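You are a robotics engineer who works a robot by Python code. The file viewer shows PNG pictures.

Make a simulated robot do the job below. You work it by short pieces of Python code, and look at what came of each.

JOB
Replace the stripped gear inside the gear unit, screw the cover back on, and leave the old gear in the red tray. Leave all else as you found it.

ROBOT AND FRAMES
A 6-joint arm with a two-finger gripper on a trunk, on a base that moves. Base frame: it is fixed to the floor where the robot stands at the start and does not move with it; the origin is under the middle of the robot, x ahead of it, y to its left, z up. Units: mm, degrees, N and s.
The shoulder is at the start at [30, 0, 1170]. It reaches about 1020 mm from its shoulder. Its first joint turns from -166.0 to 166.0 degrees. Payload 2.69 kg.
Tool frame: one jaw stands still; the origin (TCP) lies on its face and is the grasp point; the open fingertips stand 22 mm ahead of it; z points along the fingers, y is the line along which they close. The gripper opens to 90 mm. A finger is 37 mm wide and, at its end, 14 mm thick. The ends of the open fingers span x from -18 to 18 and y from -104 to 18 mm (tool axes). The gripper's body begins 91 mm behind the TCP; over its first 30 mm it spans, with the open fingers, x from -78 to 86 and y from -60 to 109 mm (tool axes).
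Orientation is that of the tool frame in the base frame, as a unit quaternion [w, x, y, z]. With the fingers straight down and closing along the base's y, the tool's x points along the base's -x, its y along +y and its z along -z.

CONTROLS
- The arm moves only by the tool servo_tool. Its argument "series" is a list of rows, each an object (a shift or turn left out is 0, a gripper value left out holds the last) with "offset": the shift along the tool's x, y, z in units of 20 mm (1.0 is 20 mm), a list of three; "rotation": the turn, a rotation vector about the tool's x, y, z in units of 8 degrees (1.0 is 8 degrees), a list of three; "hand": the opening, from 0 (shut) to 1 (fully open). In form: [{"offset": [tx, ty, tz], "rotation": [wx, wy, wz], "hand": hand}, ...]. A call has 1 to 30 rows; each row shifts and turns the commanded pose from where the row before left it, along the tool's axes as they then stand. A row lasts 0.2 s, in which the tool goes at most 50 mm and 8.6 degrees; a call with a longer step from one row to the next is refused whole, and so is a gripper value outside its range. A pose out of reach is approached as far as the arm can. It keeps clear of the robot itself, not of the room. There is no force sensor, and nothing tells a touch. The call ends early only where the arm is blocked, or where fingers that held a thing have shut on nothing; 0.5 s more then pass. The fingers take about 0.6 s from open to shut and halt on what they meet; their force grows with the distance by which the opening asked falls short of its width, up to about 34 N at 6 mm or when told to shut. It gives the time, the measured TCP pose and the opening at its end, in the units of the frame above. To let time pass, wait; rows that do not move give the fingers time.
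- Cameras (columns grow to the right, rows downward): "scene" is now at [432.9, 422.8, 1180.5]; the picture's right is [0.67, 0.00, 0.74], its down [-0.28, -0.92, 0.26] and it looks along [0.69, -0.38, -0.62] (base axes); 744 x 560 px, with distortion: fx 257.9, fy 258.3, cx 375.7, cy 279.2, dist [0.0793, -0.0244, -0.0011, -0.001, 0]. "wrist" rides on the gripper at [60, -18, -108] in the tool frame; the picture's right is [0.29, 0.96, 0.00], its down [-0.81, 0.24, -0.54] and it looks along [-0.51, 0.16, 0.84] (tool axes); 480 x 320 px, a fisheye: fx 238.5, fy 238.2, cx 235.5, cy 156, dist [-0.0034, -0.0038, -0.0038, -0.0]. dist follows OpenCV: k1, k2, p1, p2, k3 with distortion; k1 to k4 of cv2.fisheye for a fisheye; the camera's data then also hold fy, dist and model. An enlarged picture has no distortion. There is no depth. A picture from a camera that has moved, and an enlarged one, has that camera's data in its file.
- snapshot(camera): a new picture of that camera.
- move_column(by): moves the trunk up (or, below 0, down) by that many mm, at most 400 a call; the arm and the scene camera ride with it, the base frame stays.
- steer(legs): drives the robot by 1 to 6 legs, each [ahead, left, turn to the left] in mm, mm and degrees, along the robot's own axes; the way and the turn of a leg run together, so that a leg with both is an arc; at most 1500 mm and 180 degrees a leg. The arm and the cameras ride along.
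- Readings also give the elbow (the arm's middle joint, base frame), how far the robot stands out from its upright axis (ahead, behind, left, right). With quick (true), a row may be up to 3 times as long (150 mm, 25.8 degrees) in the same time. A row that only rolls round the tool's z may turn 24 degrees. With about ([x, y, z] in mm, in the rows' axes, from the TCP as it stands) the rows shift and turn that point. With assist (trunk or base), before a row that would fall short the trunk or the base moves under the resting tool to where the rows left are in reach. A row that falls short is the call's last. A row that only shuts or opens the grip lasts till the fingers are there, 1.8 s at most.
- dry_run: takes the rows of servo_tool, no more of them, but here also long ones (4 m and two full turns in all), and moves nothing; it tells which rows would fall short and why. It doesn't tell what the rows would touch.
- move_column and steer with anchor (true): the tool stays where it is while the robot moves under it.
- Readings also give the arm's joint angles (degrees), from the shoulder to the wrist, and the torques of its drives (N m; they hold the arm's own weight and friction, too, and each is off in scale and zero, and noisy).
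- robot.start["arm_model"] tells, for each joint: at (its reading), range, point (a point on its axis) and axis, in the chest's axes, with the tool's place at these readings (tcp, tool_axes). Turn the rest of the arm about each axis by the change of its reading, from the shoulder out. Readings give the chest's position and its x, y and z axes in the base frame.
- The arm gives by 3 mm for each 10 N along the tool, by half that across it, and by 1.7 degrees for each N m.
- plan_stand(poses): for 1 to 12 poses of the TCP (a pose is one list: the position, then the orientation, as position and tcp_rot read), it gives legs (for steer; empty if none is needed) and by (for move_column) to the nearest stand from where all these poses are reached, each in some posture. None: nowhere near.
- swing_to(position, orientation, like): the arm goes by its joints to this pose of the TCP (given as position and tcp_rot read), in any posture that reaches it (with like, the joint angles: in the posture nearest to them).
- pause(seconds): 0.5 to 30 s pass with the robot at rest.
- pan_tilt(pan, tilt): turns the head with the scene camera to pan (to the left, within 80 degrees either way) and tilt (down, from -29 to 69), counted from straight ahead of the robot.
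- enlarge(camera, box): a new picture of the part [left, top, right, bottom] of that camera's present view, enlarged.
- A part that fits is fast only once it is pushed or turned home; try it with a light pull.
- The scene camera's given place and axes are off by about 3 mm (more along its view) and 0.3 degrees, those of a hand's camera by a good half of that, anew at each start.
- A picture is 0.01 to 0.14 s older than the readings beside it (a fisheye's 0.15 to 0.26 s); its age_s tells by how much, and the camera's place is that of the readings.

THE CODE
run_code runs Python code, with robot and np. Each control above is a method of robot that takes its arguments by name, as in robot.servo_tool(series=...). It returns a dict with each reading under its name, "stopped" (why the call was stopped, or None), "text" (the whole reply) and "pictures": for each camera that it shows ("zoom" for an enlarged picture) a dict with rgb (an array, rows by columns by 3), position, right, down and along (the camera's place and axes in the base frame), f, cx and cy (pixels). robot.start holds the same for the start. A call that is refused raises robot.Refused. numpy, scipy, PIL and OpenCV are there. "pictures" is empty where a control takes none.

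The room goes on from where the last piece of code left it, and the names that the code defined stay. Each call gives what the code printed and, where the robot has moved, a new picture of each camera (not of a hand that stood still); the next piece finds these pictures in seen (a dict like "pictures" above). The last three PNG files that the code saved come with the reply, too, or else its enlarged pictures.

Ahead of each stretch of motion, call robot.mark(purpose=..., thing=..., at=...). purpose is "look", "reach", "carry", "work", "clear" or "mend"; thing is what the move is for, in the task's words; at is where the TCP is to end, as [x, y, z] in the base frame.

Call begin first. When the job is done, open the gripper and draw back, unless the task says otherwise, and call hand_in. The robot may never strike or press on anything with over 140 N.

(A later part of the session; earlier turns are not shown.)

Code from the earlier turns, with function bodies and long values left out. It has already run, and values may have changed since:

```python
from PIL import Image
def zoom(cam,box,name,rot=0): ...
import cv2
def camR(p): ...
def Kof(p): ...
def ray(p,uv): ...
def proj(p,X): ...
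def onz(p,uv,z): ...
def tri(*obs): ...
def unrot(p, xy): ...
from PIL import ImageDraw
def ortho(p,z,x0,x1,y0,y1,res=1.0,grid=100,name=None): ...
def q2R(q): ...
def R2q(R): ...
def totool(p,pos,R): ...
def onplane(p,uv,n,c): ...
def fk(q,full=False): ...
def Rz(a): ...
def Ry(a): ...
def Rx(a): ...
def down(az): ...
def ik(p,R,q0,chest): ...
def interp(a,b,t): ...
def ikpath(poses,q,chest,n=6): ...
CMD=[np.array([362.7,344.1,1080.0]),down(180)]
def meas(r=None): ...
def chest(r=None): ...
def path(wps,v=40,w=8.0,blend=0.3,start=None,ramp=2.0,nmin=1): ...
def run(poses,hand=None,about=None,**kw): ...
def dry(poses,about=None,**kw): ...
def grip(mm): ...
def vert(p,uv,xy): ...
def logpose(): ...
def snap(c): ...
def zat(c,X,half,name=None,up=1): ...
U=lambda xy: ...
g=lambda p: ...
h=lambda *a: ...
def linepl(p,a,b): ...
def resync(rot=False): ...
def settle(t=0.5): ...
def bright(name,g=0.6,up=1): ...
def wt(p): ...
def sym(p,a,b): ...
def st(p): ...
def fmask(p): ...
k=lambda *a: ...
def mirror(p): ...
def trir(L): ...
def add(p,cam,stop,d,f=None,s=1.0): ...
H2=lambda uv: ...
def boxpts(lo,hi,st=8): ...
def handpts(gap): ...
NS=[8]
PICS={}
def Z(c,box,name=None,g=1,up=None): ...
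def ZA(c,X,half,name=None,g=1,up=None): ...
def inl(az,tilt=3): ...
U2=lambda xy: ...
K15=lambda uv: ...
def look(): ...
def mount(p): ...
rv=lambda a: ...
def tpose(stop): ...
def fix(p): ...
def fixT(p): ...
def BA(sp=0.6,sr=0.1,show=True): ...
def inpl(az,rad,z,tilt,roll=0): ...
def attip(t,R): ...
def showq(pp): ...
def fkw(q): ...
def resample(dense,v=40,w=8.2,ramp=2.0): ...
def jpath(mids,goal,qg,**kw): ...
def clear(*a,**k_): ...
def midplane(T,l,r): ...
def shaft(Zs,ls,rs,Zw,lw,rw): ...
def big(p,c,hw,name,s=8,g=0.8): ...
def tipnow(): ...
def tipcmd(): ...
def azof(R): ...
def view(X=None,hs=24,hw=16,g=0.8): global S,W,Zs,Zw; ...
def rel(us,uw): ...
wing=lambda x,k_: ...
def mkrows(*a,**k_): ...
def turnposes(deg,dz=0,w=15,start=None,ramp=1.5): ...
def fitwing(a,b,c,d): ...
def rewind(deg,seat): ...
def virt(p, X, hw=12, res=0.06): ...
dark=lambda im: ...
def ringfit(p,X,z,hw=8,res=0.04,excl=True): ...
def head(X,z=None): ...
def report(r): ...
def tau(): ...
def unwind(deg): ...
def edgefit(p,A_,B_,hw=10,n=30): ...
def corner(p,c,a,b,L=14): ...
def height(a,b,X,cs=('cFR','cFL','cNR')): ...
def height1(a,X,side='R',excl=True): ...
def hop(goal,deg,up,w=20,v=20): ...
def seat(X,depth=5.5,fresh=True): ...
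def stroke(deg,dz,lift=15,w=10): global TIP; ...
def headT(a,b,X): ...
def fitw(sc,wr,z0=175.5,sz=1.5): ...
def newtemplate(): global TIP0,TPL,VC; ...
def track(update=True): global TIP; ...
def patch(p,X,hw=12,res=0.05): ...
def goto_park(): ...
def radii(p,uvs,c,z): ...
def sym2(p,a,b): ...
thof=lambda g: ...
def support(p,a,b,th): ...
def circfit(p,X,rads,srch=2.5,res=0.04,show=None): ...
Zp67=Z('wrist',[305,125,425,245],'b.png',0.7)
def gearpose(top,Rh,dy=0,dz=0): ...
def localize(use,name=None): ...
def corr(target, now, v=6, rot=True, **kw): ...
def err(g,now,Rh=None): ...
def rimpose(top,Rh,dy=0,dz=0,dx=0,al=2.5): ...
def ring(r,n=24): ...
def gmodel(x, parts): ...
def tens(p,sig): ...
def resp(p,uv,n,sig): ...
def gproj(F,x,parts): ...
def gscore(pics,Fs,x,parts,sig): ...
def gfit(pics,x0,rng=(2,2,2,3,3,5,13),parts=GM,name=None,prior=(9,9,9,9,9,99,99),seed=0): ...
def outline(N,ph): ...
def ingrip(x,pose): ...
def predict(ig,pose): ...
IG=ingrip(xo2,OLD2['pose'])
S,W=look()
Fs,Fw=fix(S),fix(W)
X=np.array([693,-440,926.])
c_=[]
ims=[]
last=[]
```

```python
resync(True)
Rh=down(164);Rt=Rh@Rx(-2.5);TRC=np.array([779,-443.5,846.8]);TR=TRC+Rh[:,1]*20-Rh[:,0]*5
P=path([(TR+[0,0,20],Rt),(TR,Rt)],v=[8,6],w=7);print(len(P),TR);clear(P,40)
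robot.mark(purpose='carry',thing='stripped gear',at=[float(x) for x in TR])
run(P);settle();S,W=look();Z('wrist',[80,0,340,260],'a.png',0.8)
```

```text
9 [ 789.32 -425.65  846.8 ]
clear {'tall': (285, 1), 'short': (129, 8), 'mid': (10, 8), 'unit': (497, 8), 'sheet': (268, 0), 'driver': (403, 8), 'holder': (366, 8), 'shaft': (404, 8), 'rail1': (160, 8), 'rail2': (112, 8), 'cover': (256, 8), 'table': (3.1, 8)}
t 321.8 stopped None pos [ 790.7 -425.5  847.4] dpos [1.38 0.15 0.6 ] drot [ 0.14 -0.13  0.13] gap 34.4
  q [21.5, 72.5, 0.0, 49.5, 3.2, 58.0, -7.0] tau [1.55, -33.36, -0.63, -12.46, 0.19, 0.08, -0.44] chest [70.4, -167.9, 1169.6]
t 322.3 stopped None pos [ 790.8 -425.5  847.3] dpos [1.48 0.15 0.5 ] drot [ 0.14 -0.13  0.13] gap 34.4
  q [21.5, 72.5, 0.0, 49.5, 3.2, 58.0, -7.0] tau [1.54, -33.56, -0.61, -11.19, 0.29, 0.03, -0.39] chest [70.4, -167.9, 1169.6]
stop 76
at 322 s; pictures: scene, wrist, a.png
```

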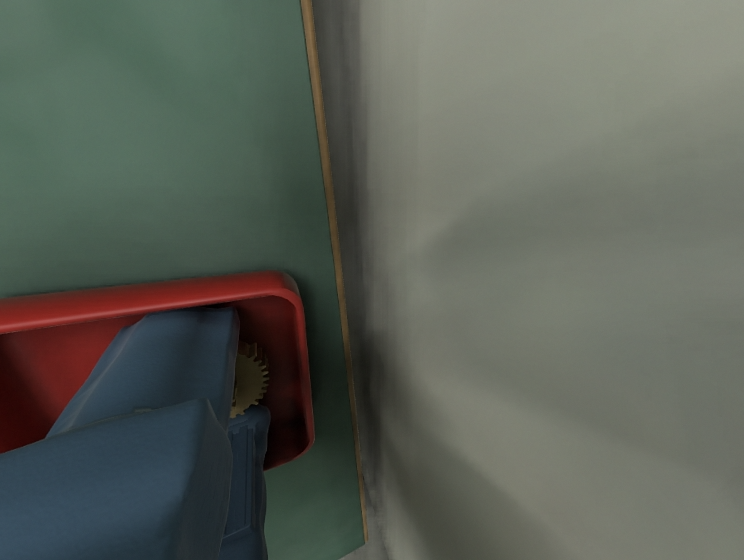

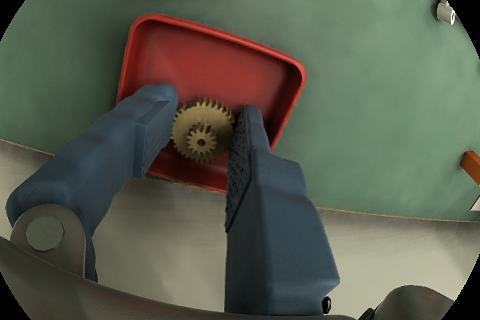

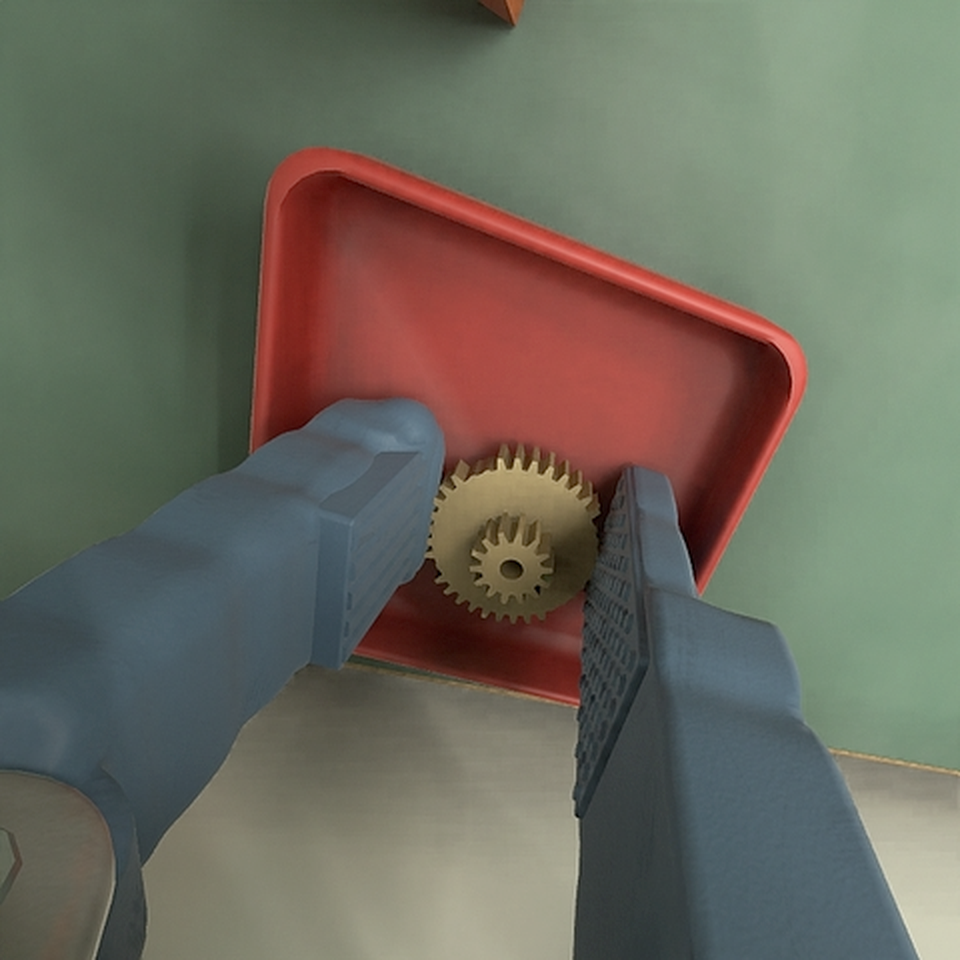

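```python
robot.mark(purpose='clear',thing='stripped gear',at=[float(x) for x in CMD[0]+[0,0,60]])
grip(39.5);settle();S,W=look()
zw=Z('wrist',[150,70,260,180]);zs=Z('scene',[190,320,320,420])
x=gfit([zw,zs],predict(IG,tpose(NS[0]))-[0,0,6.5,0,0,0,0],(3,3,3,2,2,5,13),name='a.png');ingrip(x,tpose(NS[0]))
X=np.array([544,-339,830.]);c_=[]
for st_,pp in PICS.items():
    for p in pp:
        F=fix(p);d=X-F['position'];L_=np.linalg.norm(d)
        if d@F['along']/L_<0.5: continue
        u,v=proj(F,X);H_,W_=p['rgb'].shape[:2]
        if 10<u<W_-10 and 10<v<H_-10: c_.append((round(L_),st_,p['cam'],F))
c_.sort(key=lambda a:a[0]);print([(a[:3],np.round(a[3]['position']).tolist()) for a in c_][:25])
Image.fromarray(Zp67['rgb']).save('b.png')
ims=[np.array(ortho(F,825,350,750,-540,-140,0.6,50)) for F in (c_[0][3],fix(PICS[24][0]))]
Image.fromarray(np.hstack(ims)).save('c.png')
```

```text
t 323.1 stopped None pos [ 791.2 -425.7  847.7] dpos [ 1.88 -0.05  0.9 ] drot [0.06 0.11 0.02] gap 39.2
  q [21.4, 72.6, 0.0, 49.1, 2.9, 58.3, -6.7] tau [0.99, -34.19, -0.45, -10.98, 0.17, -0.08, -0.42] chest [70.4, -167.9, 1169.6]
t 323.6 stopped None pos [ 791.1 -425.7  847.7] dpos [ 1.78 -0.05  0.9 ] drot [0.06 0.11 0.02] gap 39.2
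  q [21.4, 72.6, 0.0, 49.1, 2.9, 58.3, -6.7] tau [1.32, -33.52, -0.31, -11.08, 0.15, 0.12, -0.34] chest [70.4, -167.9, 1169.6]
stop 77
gear [ 788.42 -445.87  840.29   -0.21   -0.19  -94.56  -91.65] n [318, 94] mad px 0.37 score 288.2
top in tool [ -3.   -20.44   6.51] axis [0.36 2.68]
[((568, 20, 'scene'), [650.0, 123.0, 1143.0]), ((586, 19, 'scene'), [665.0, 138.0, 1147.0]), ((628, 24, 'scene'), [686.0, 186.0, 1144.0]), ((630, 27, 'scene'), [683.0, 184.0, 1153.0]), ((633, 29, 'scene'), [683.0, 186.0, 1154.0]), ((633, 31, 'scene'), [683.0, 186.0, 1156.0]), ((662, 22, 'wrist'), [646.0, 217.0, 1175.0]), ((666, 23, 'wrist'), [644.0, 218.0, 1182.0]), ((666, 25, 'wrist'), [643.0, 217.0, 1182.0]), ((668, 26, 'wrist'), [646.0, 218.0, 1184.0]), ((668, 32, 'wrist'), [643.0, 218.0, 1185.0]), ((669, 30, 'wrist'), [643.0, 221.0, 1183.0]), ((670, 28, 'wrist'), [646.0, 221.0, 1184.0]), ((677, 33, 'scene'), [677.0, 240.0, 1155.0]), ((683, 20, 'wrist'), [618.0, 247.0, 1173.0]), ((684, 21, 'scene'), [669.0, 256.0, 1143.0]), ((684, 24, 'wrist'), [577.0, 251.0, 1175.0]), ((686, 27, 'wrist'), [573.0, 249.0, 1183.0]), ((688, 19, 'wrist'), [607.0, 252.0, 1177.0]), ((688, 29, 'wrist'), [574.0, 251.0, 1184.0]), ((689, 31, 'wrist'), [574.0, 251.0, 1185.0]), ((698, 18, 'wrist'), [624.0, 249.0, 1197.0]), ((735, 35, 'scene'), [714.0, 299.0, 1152.0]), ((736, 37, 'scene'), [715.0, 300.0, 1153.0]), ((737, 39, 'scene'), [715.0, 301.0, 1153.0])]
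at 324 s; pictures: scene, wrist, a.png, b.png, c.png
```

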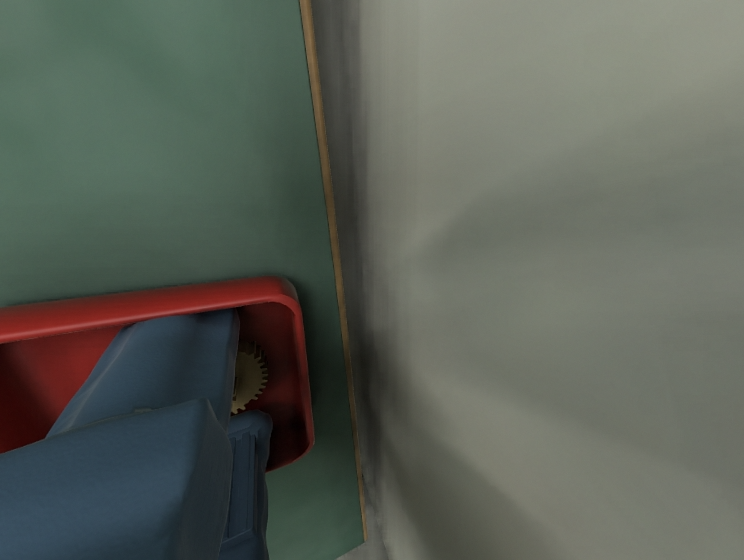

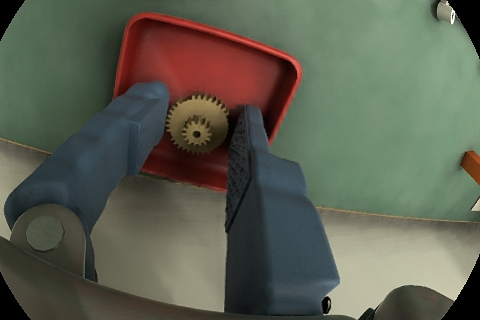

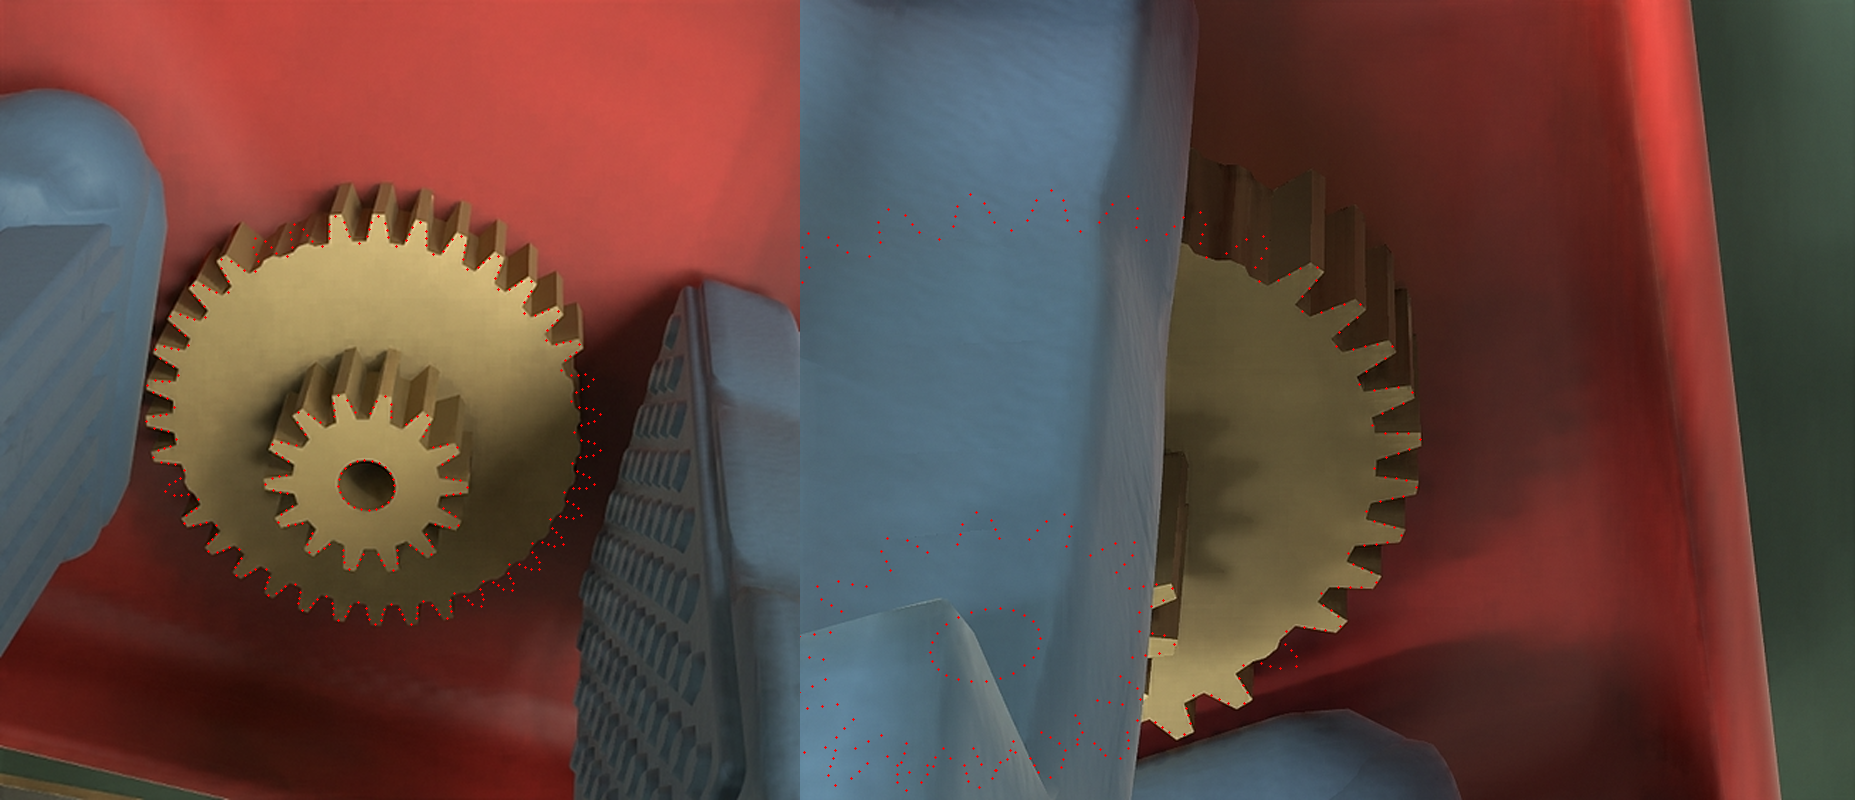

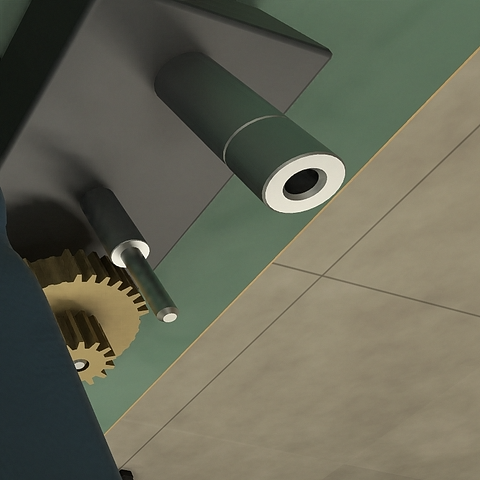

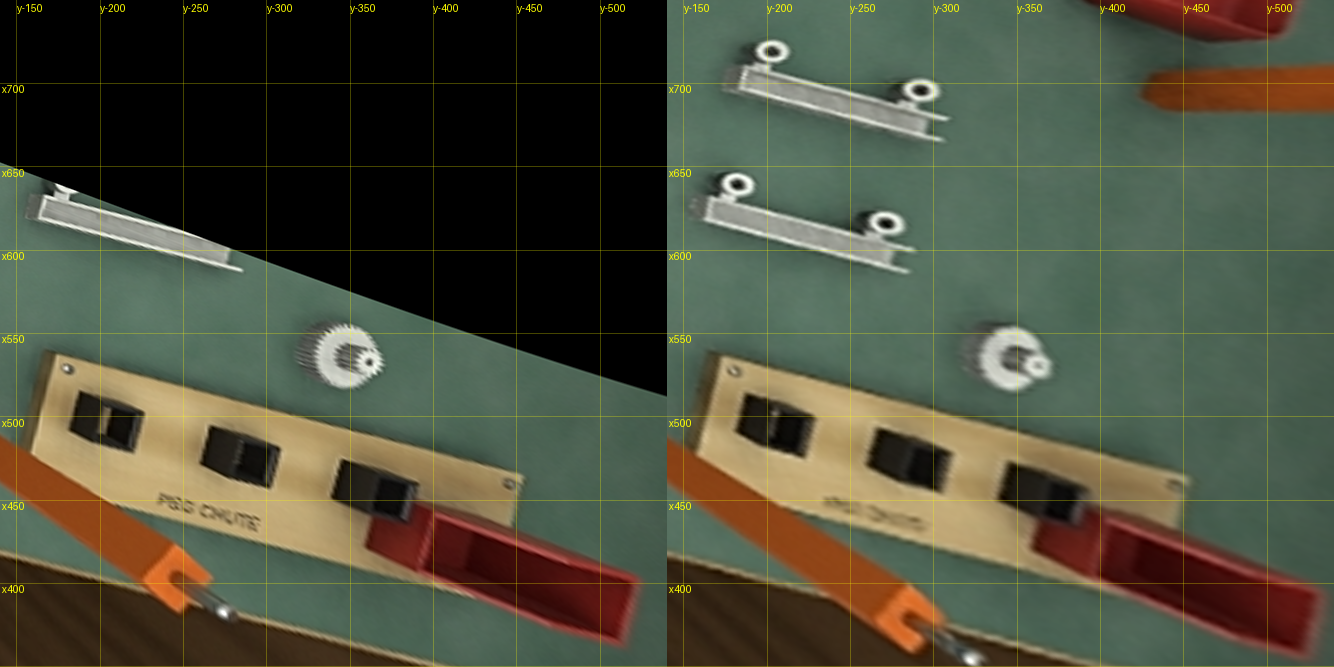

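```python
SP=np.array([544,-339,836.7]);RhS=down(165)
g1=rimpose(SP,RhS,6,32,3)
resync(True)
P=path([(CMD[0]+[0,0,38],CMD[1]),([765,-375,925],g1[1]),([660,-322,925],g1[1]),(g1[0]+[12,0,25],g1[1]),g1],v=[12,28,38,38,14]);print(len(P));c=clear(P,52)
assert c['mid']>=8 and c['rail1']>15
robot.mark(purpose='reach',thing='spare gear',at=[float(x) for x in rimpose(SP,RhS,0,0,3)[0]])
run(P,hand={7:50/90});settle();S,W=look()
zw=ZA('wrist',SP-[0,0,7],52);zs=ZA('scene',SP-[0,0,7],55)
xs=gfit([zw,zs],np.r_[SP,0,0,0,0],(8,8,3,0,0,5,13),name='a.png')
```

```text
15
clear {'tall': (80, 14), 'short': (131, 0), 'mid': (4, 6), 'unit': (377, 14), 'sheet': (204, 8), 'driver': (249, 14), 'holder': (297, 14), 'shaft': (272, 14), 'rail1': (43, 14), 'rail2': (66, 10), 'cover': (122, 14), 'table': (8.7, 0)}
Traceback (most recent call last):
  File "code138", line 5, in <module>
    assert c['mid']>=8 and c['rail1']>15
           ^^^^^^^^^^^^^^^^^^^^^^^^^^^^^
AssertionError
at 324 s; pictures: none, as the robot has not moved
```

```python
P=path([(CMD[0]+[0,0,38],CMD[1]),([770,-360,930],g1[1]),([670,-295,935],g1[1]),(g1[0]+[12,3,25],g1[1]),g1],v=[12,30,38,38,14]);print(len(P));c=clear(P,52)
assert c['mid']>=10 and c['rail1']>15 and c['short']>20
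robot.mark(purpose='reach',thing='spare gear',at=[float(x) for x in rimpose(SP,RhS,0,0,3)[0]])
run(P,hand={7:50/90});settle();S,W=look()
zw=ZA('wrist',SP-[0,0,7],52);zs=ZA('scene',SP-[0,0,7],55)
xs=gfit([zw,zs],np.r_[SP,0,0,0,0],(8,8,3,0,0,5,13),name='a.png')
```

```text
16
clear {'tall': (79, 14), 'short': (131, 0), 'mid': (15, 0), 'unit': (366, 10), 'sheet': (179, 9), 'driver': (249, 15), 'holder': (287, 9), 'shaft': (272, 15), 'rail1': (43, 15), 'rail2': (68, 11), 'cover': (122, 15), 'table': (8.6, 0)}
t 327.1 stopped None pos [ 546.3 -312.4  874.1] dpos [-1.11  2.3  -0.39] drot [-0.07 -0.01  0.17] gap 50.5
  q [19.2, 41.3, 0.0, 117.3, 6.6, 21.5, -10.2] tau [1.25, -22.09, -0.87, -7.14, 0.15, 0.02, -0.36] chest [68.4, -169.6, 1170.0]
t 327.6 stopped None pos [ 546.4 -312.3  874.2] dpos [-1.01  2.4  -0.29] drot [-0.07 -0.01  0.17] gap 50.5
  q [19.2, 41.3, 0.0, 117.2, 6.5, 21.6, -10.1] tau [1.21, -22.92, -0.86, -6.83, 0.13, 0.12, -0.29] chest [68.4, -169.6, 1170.1]
stop 78
gear [ 536.1  -341.44  836.84   -0.15   -0.12   -0.01    2.56] n [394, 98] mad px 0.37 score 344.3
at 328 s; pictures: scene, wrist, a.png
```

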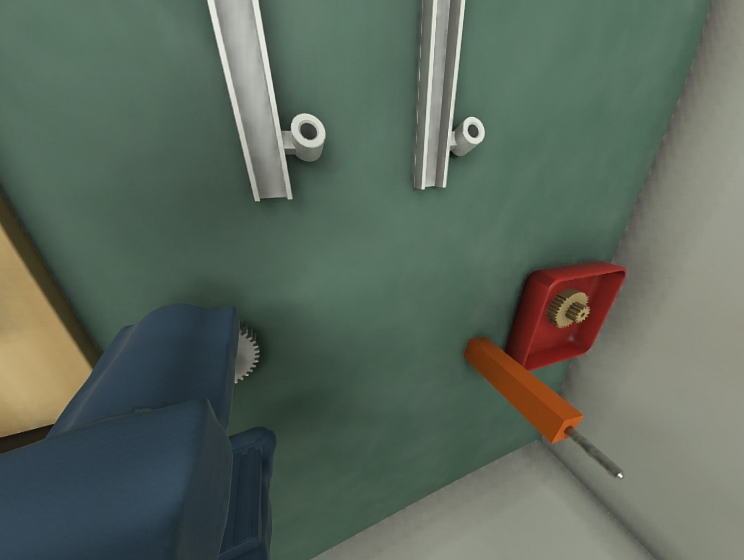

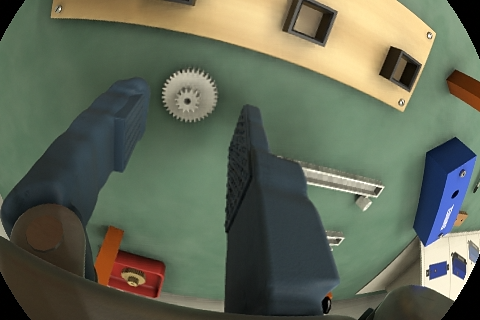

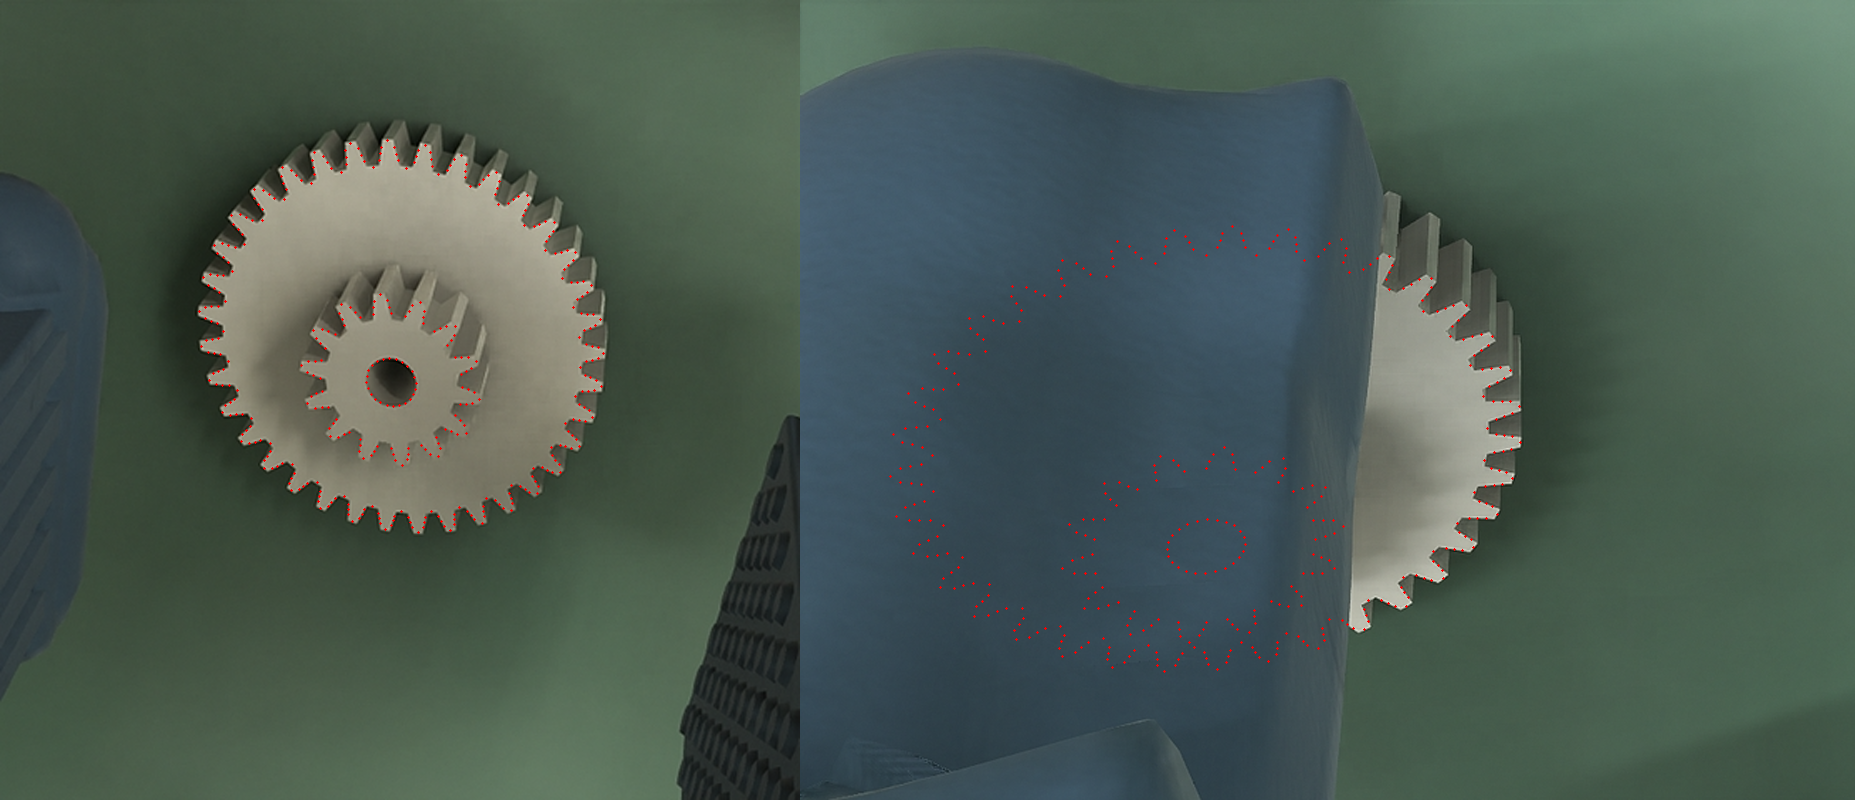

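```python
SP=xs[:3].copy();ALS=5
resync(True)
g1=rimpose(SP,RhS,1.5,2.5,2,ALS);g2=rimpose(SP,RhS,3,14,2,ALS)
P=path([g2,g1],v=[9,5],w=3);print(len(P))
robot.mark(purpose='reach',thing='spare gear',at=[float(x) for x in rimpose(SP,RhS,-1.3,0,2,ALS)[0]])
run(P,hand={2:44/90})
def seegear(x0,rng=(2,2,2,3,3,3,3),name='a.png'):
    global S,W,zw,zs
    zw=ZA('wrist',x0[:3]-[0,0,7],52);zs=ZA('scene',x0[:3]-[0,0,7],60)
    x=gfit([zw,zs],x0,rng,name=name);return x,ingrip(x,tpose(NS[0]))
settle();S,W=look();xs,IG=seegear(xs)
err(rimpose(xs[:3],RhS,0,0,2,ALS),meas(),RhS)
```

```text
7
t 329.5 stopped None pos [ 539.5 -322.9  844.8] dpos [ 0.36 -0.54 -0.28] drot [-0.21  0.35 -0.18] gap 44.6
  q [22.0, 45.2, 0.0, 116.7, 14.4, 19.3, -20.2] tau [1.29, -22.78, -0.06, -6.5, 0.16, 0.01, -0.42] chest [68.3, -169.8, 1170.1]
t 330.0 stopped None pos [ 539.6 -322.9  844.8] dpos [ 0.46 -0.54 -0.28] drot [-0.21  0.35 -0.18] gap 44.6
  q [22.0, 45.2, 0.0, 116.7, 14.4, 19.3, -20.1] tau [0.35, -22.89, -0.62, -6.04, 0.24, 0.13, -0.39] chest [68.4, -169.7, 1170.1]
stop 79
gear [ 536.94 -340.84  836.92   -0.08   -0.18   -0.08    2.71] n [369, 101] mad px 0.37 score 324.9
top in tool [ -2.17 -18.59   6.37] axis [0.48 4.73]
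error (level hand axes) [ 0.07  0.3  -2.14] [0.29 0.26 0.2 ]
at 330 s; pictures: scene, wrist, a.png
```

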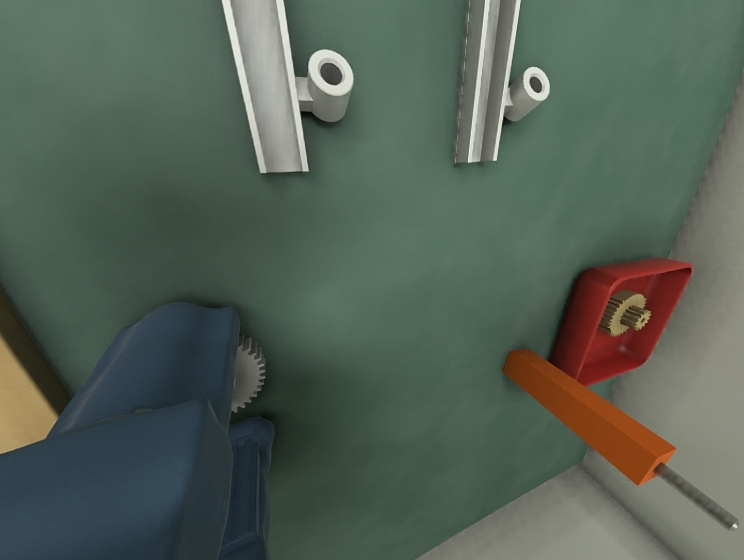

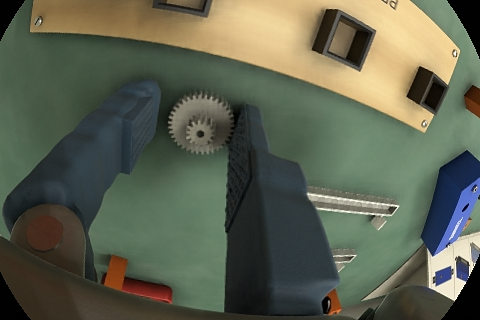

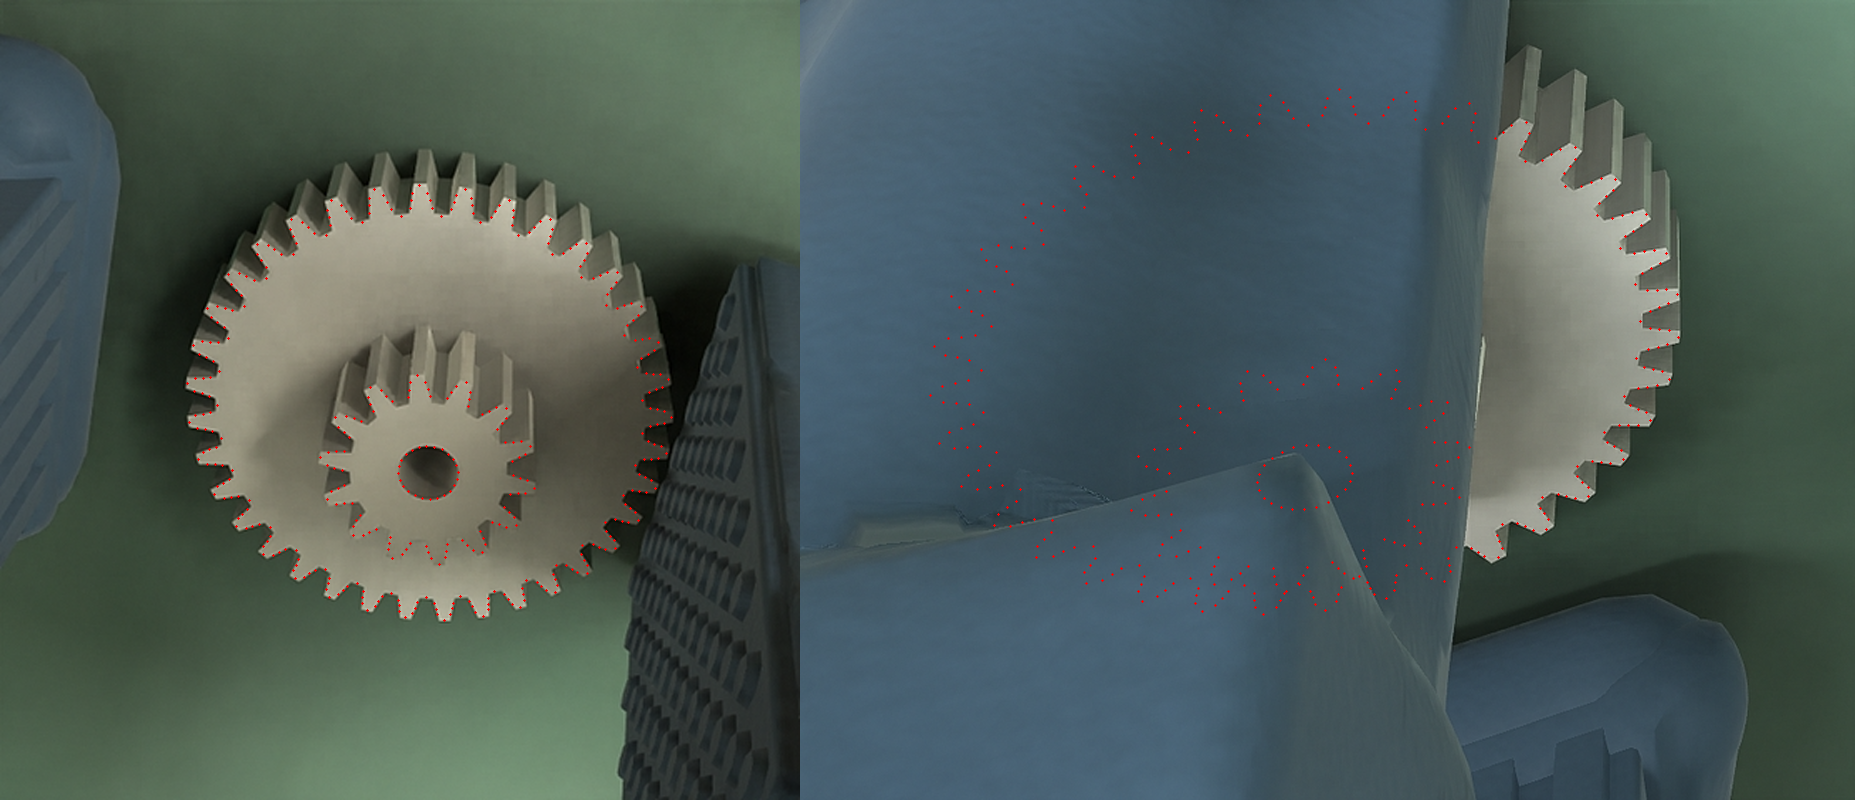

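```python
run(path([(CMD[0]+[0,0,-2.8]-RhS[:,1]*1.0,CMD[1])],v=1.5),hand=36.3/90)
settle();S,W=look();xs,IG=seegear(xs)
err(rimpose(xs[:3],RhS,0,0,2,ALS),meas(),RhS)
```

```text
t 331.4 stopped None pos [ 537.9 -324.   843.6] dpos [-0.98 -0.67  1.32] drot [-0.29 -0.22 -0.2 ] gap 36.4
  q [22.2, 45.3, 0.0, 117.0, 15.2, 18.5, -21.2] tau [1.53, -22.72, -0.59, -6.66, 0.17, 0.16, -0.4] chest [68.3, -169.8, 1170.1]
t 331.9 stopped None pos [ 538.  -324.   843.5] dpos [-0.88 -0.67  1.22] drot [-0.29 -0.22 -0.2 ] gap 36.4
  q [22.2, 45.3, 0.0, 117.0, 15.2, 18.5, -21.2] tau [1.44, -22.96, -0.88, -5.92, 0.14, 0.06, -0.44] chest [68.4, -169.8, 1170.1]
stop 80
gear [ 536.25 -340.8   837.24   -0.22   -0.41   -0.13    2.72] n [365, 101] mad px 0.37 score 310.9
top in tool [ -2.68 -17.13   4.87] axis [0.17 4.88]
error (level hand axes) [ 0.65 -1.03 -0.52] [ 0.22 -0.3   0.18]
at 332 s; pictures: scene, wrist, a.png
```

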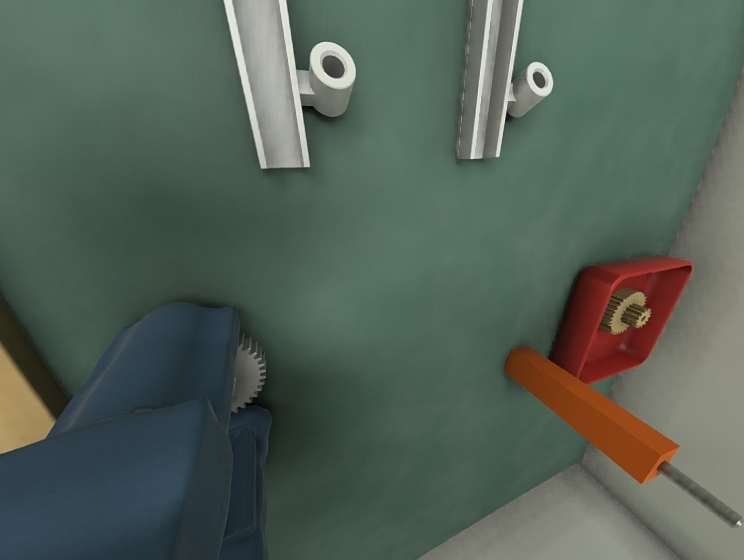

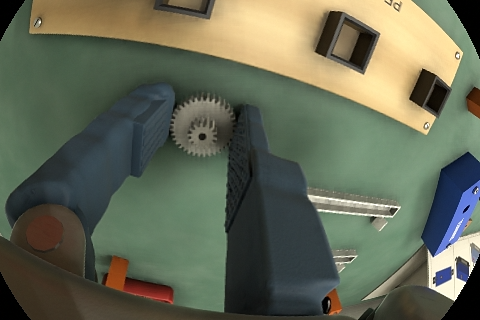

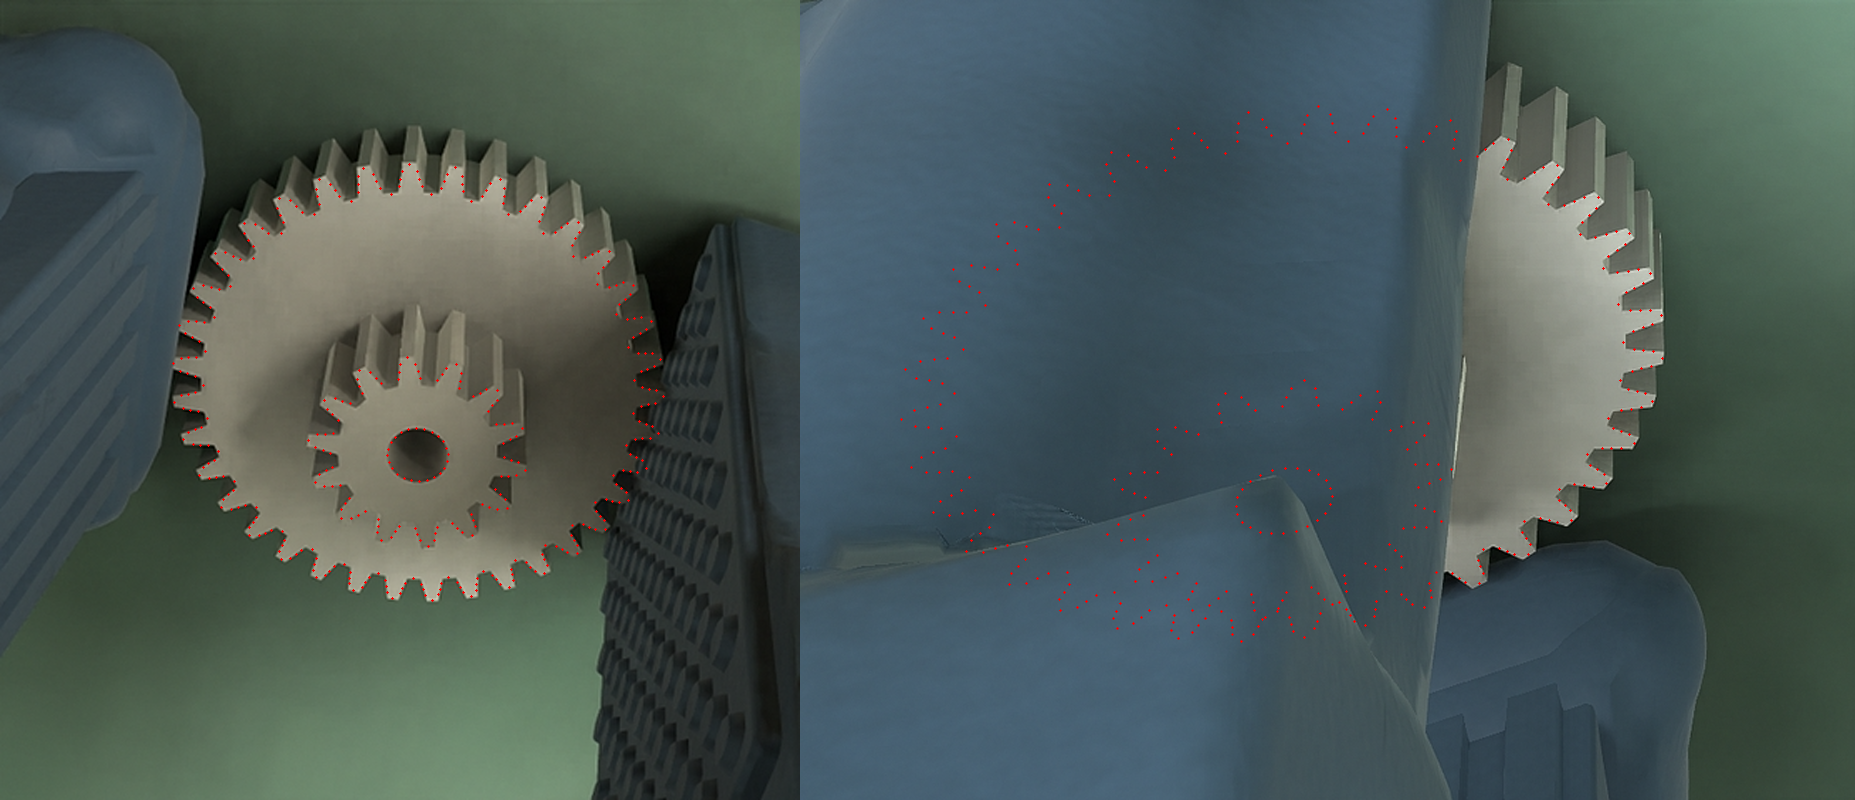

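```python
a=(CMD[0]+[0,0,-1.2],CMD[1]);run([a,a,a],hand={2:31.8/90})
settle();S,W=look();xs,IG=seegear(xs)
err(rimpose(xs[:3],RhS,0,0,2,ALS),meas(),RhS)
```

```text
t 333.2 stopped None pos [ 538.2 -324.   842. ] dpos [-0.68 -0.67  0.92] drot [-0.14 -0.01 -0.19] gap 33.8
  q [22.3, 45.6, 0.0, 116.7, 15.3, 18.8, -21.4] tau [1.46, -22.72, -0.68, -5.9, 0.04, -0.07, -0.3] chest [68.3, -169.7, 1170.0]
t 333.7 stopped None pos [ 538.4 -323.8  842. ] dpos [-0.48 -0.47  0.92] drot [-0.24  0.12 -0.19] gap 33.8
  q [22.2, 45.6, 0.0, 116.7, 15.1, 18.7, -21.2] tau [0.51, -22.41, -0.54, -6.65, 0.15, 0.01, -0.32] chest [68.3, -169.8, 1170.1]
stop 81
gear [ 536.66 -339.95  837.45   -0.54   -0.02   -0.06    2.73] n [330, 95] mad px 0.37 score 279.9
top in tool [ -2.56 -16.37   3.21] axis [0.21 5.25]
error (level hand axes) [ 0.5  -1.66  1.19] [0.26 0.04 0.19]
at 334 s; pictures: scene, wrist, a.png
```

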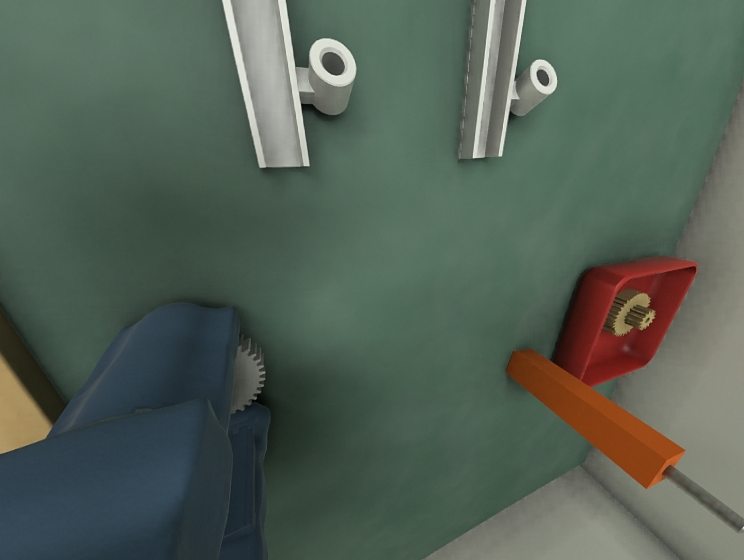

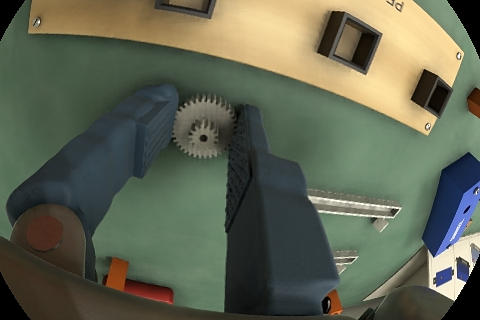

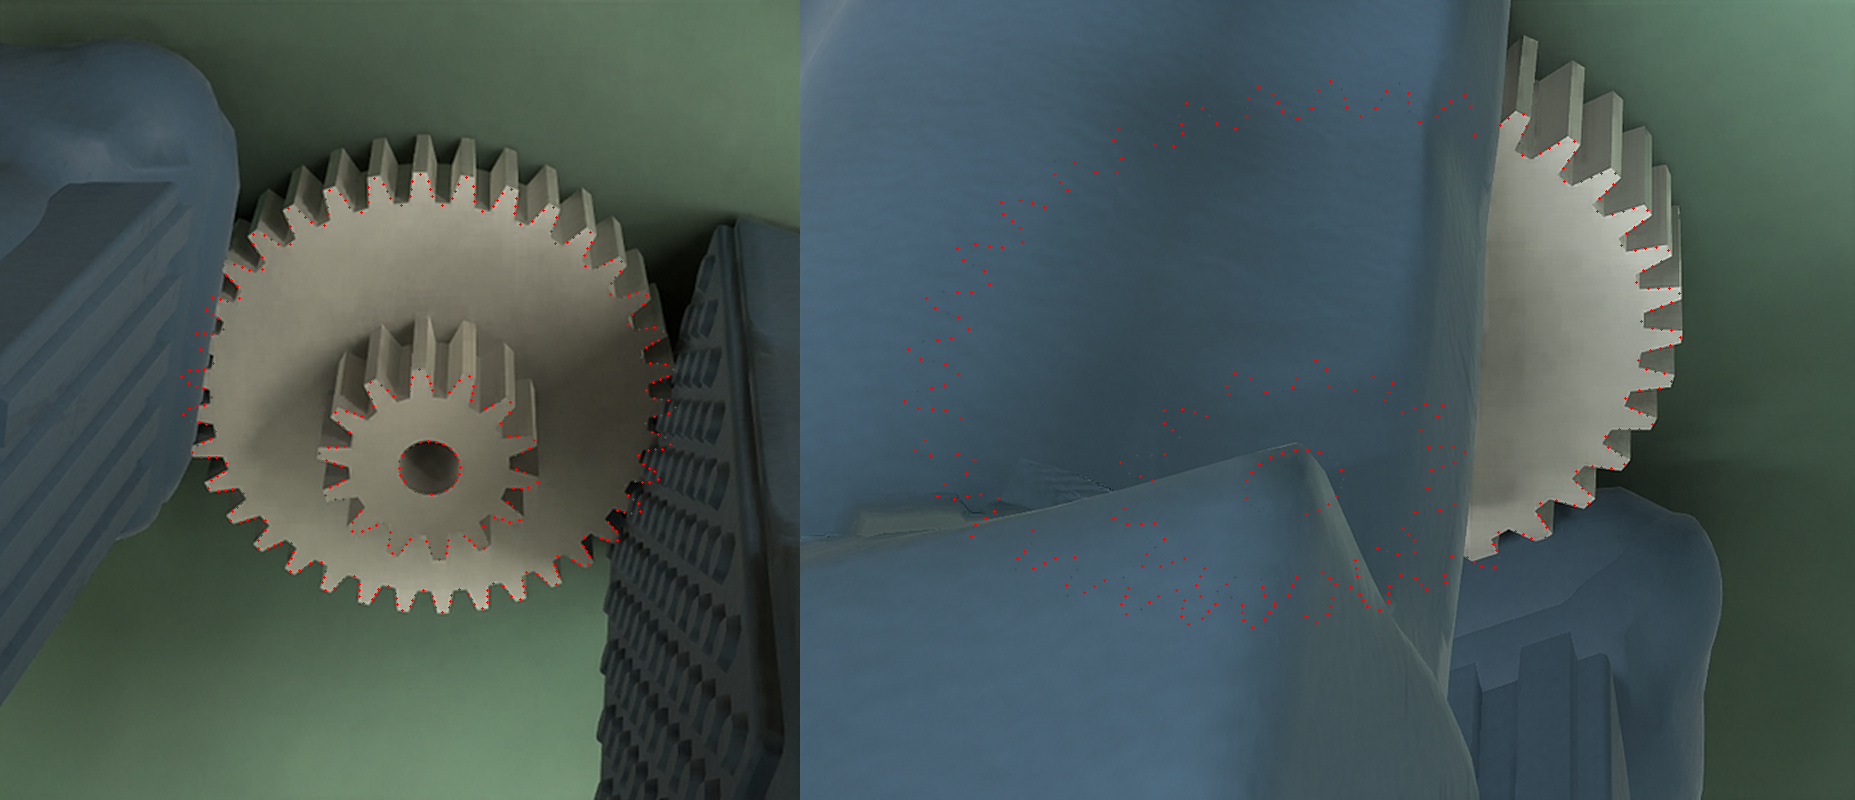

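```python
robot.mark(purpose='carry',thing='spare gear',at=[590.5,261,878])
run(path([(CMD[0]+[0,0,11],CMD[1])],v=4))
settle();S,W=look();xs,IG2=seegear(predict(IG,tpose(NS[0])))
```

```text
t 334.9 stopped None pos [ 540.3 -324.   851.1] dpos [ 1.42 -0.67 -0.98] drot [-0.24  0.12 -0.19] gap 33.8
  q [22.2, 44.4, 0.0, 116.9, 14.4, 19.7, -20.4] tau [1.15, -22.42, -0.55, -6.61, 0.25, 0.1, -0.4] chest [68.4, -169.7, 1170.0]
t 335.4 stopped None pos [ 540.3 -324.   851. ] dpos [ 1.42 -0.67 -1.08] drot [-0.03 -0.02 -0.3 ] gap 33.8
  q [22.2, 44.4, 0.0, 116.9, 14.5, 19.7, -20.4] tau [1.33, -23.11, -0.95, -5.94, 0.19, 0.0, -0.36] chest [68.4, -169.8, 1170.1]
stop 82
gear [ 538.57 -340.1   846.42   -0.31   -0.14   -0.17    2.78] n [317, 96] mad px 0.37 score 267.0
top in tool [ -2.58 -16.32   3.17] axis [0.2  5.23]
at 335 s; pictures: scene, wrist, a.png
```

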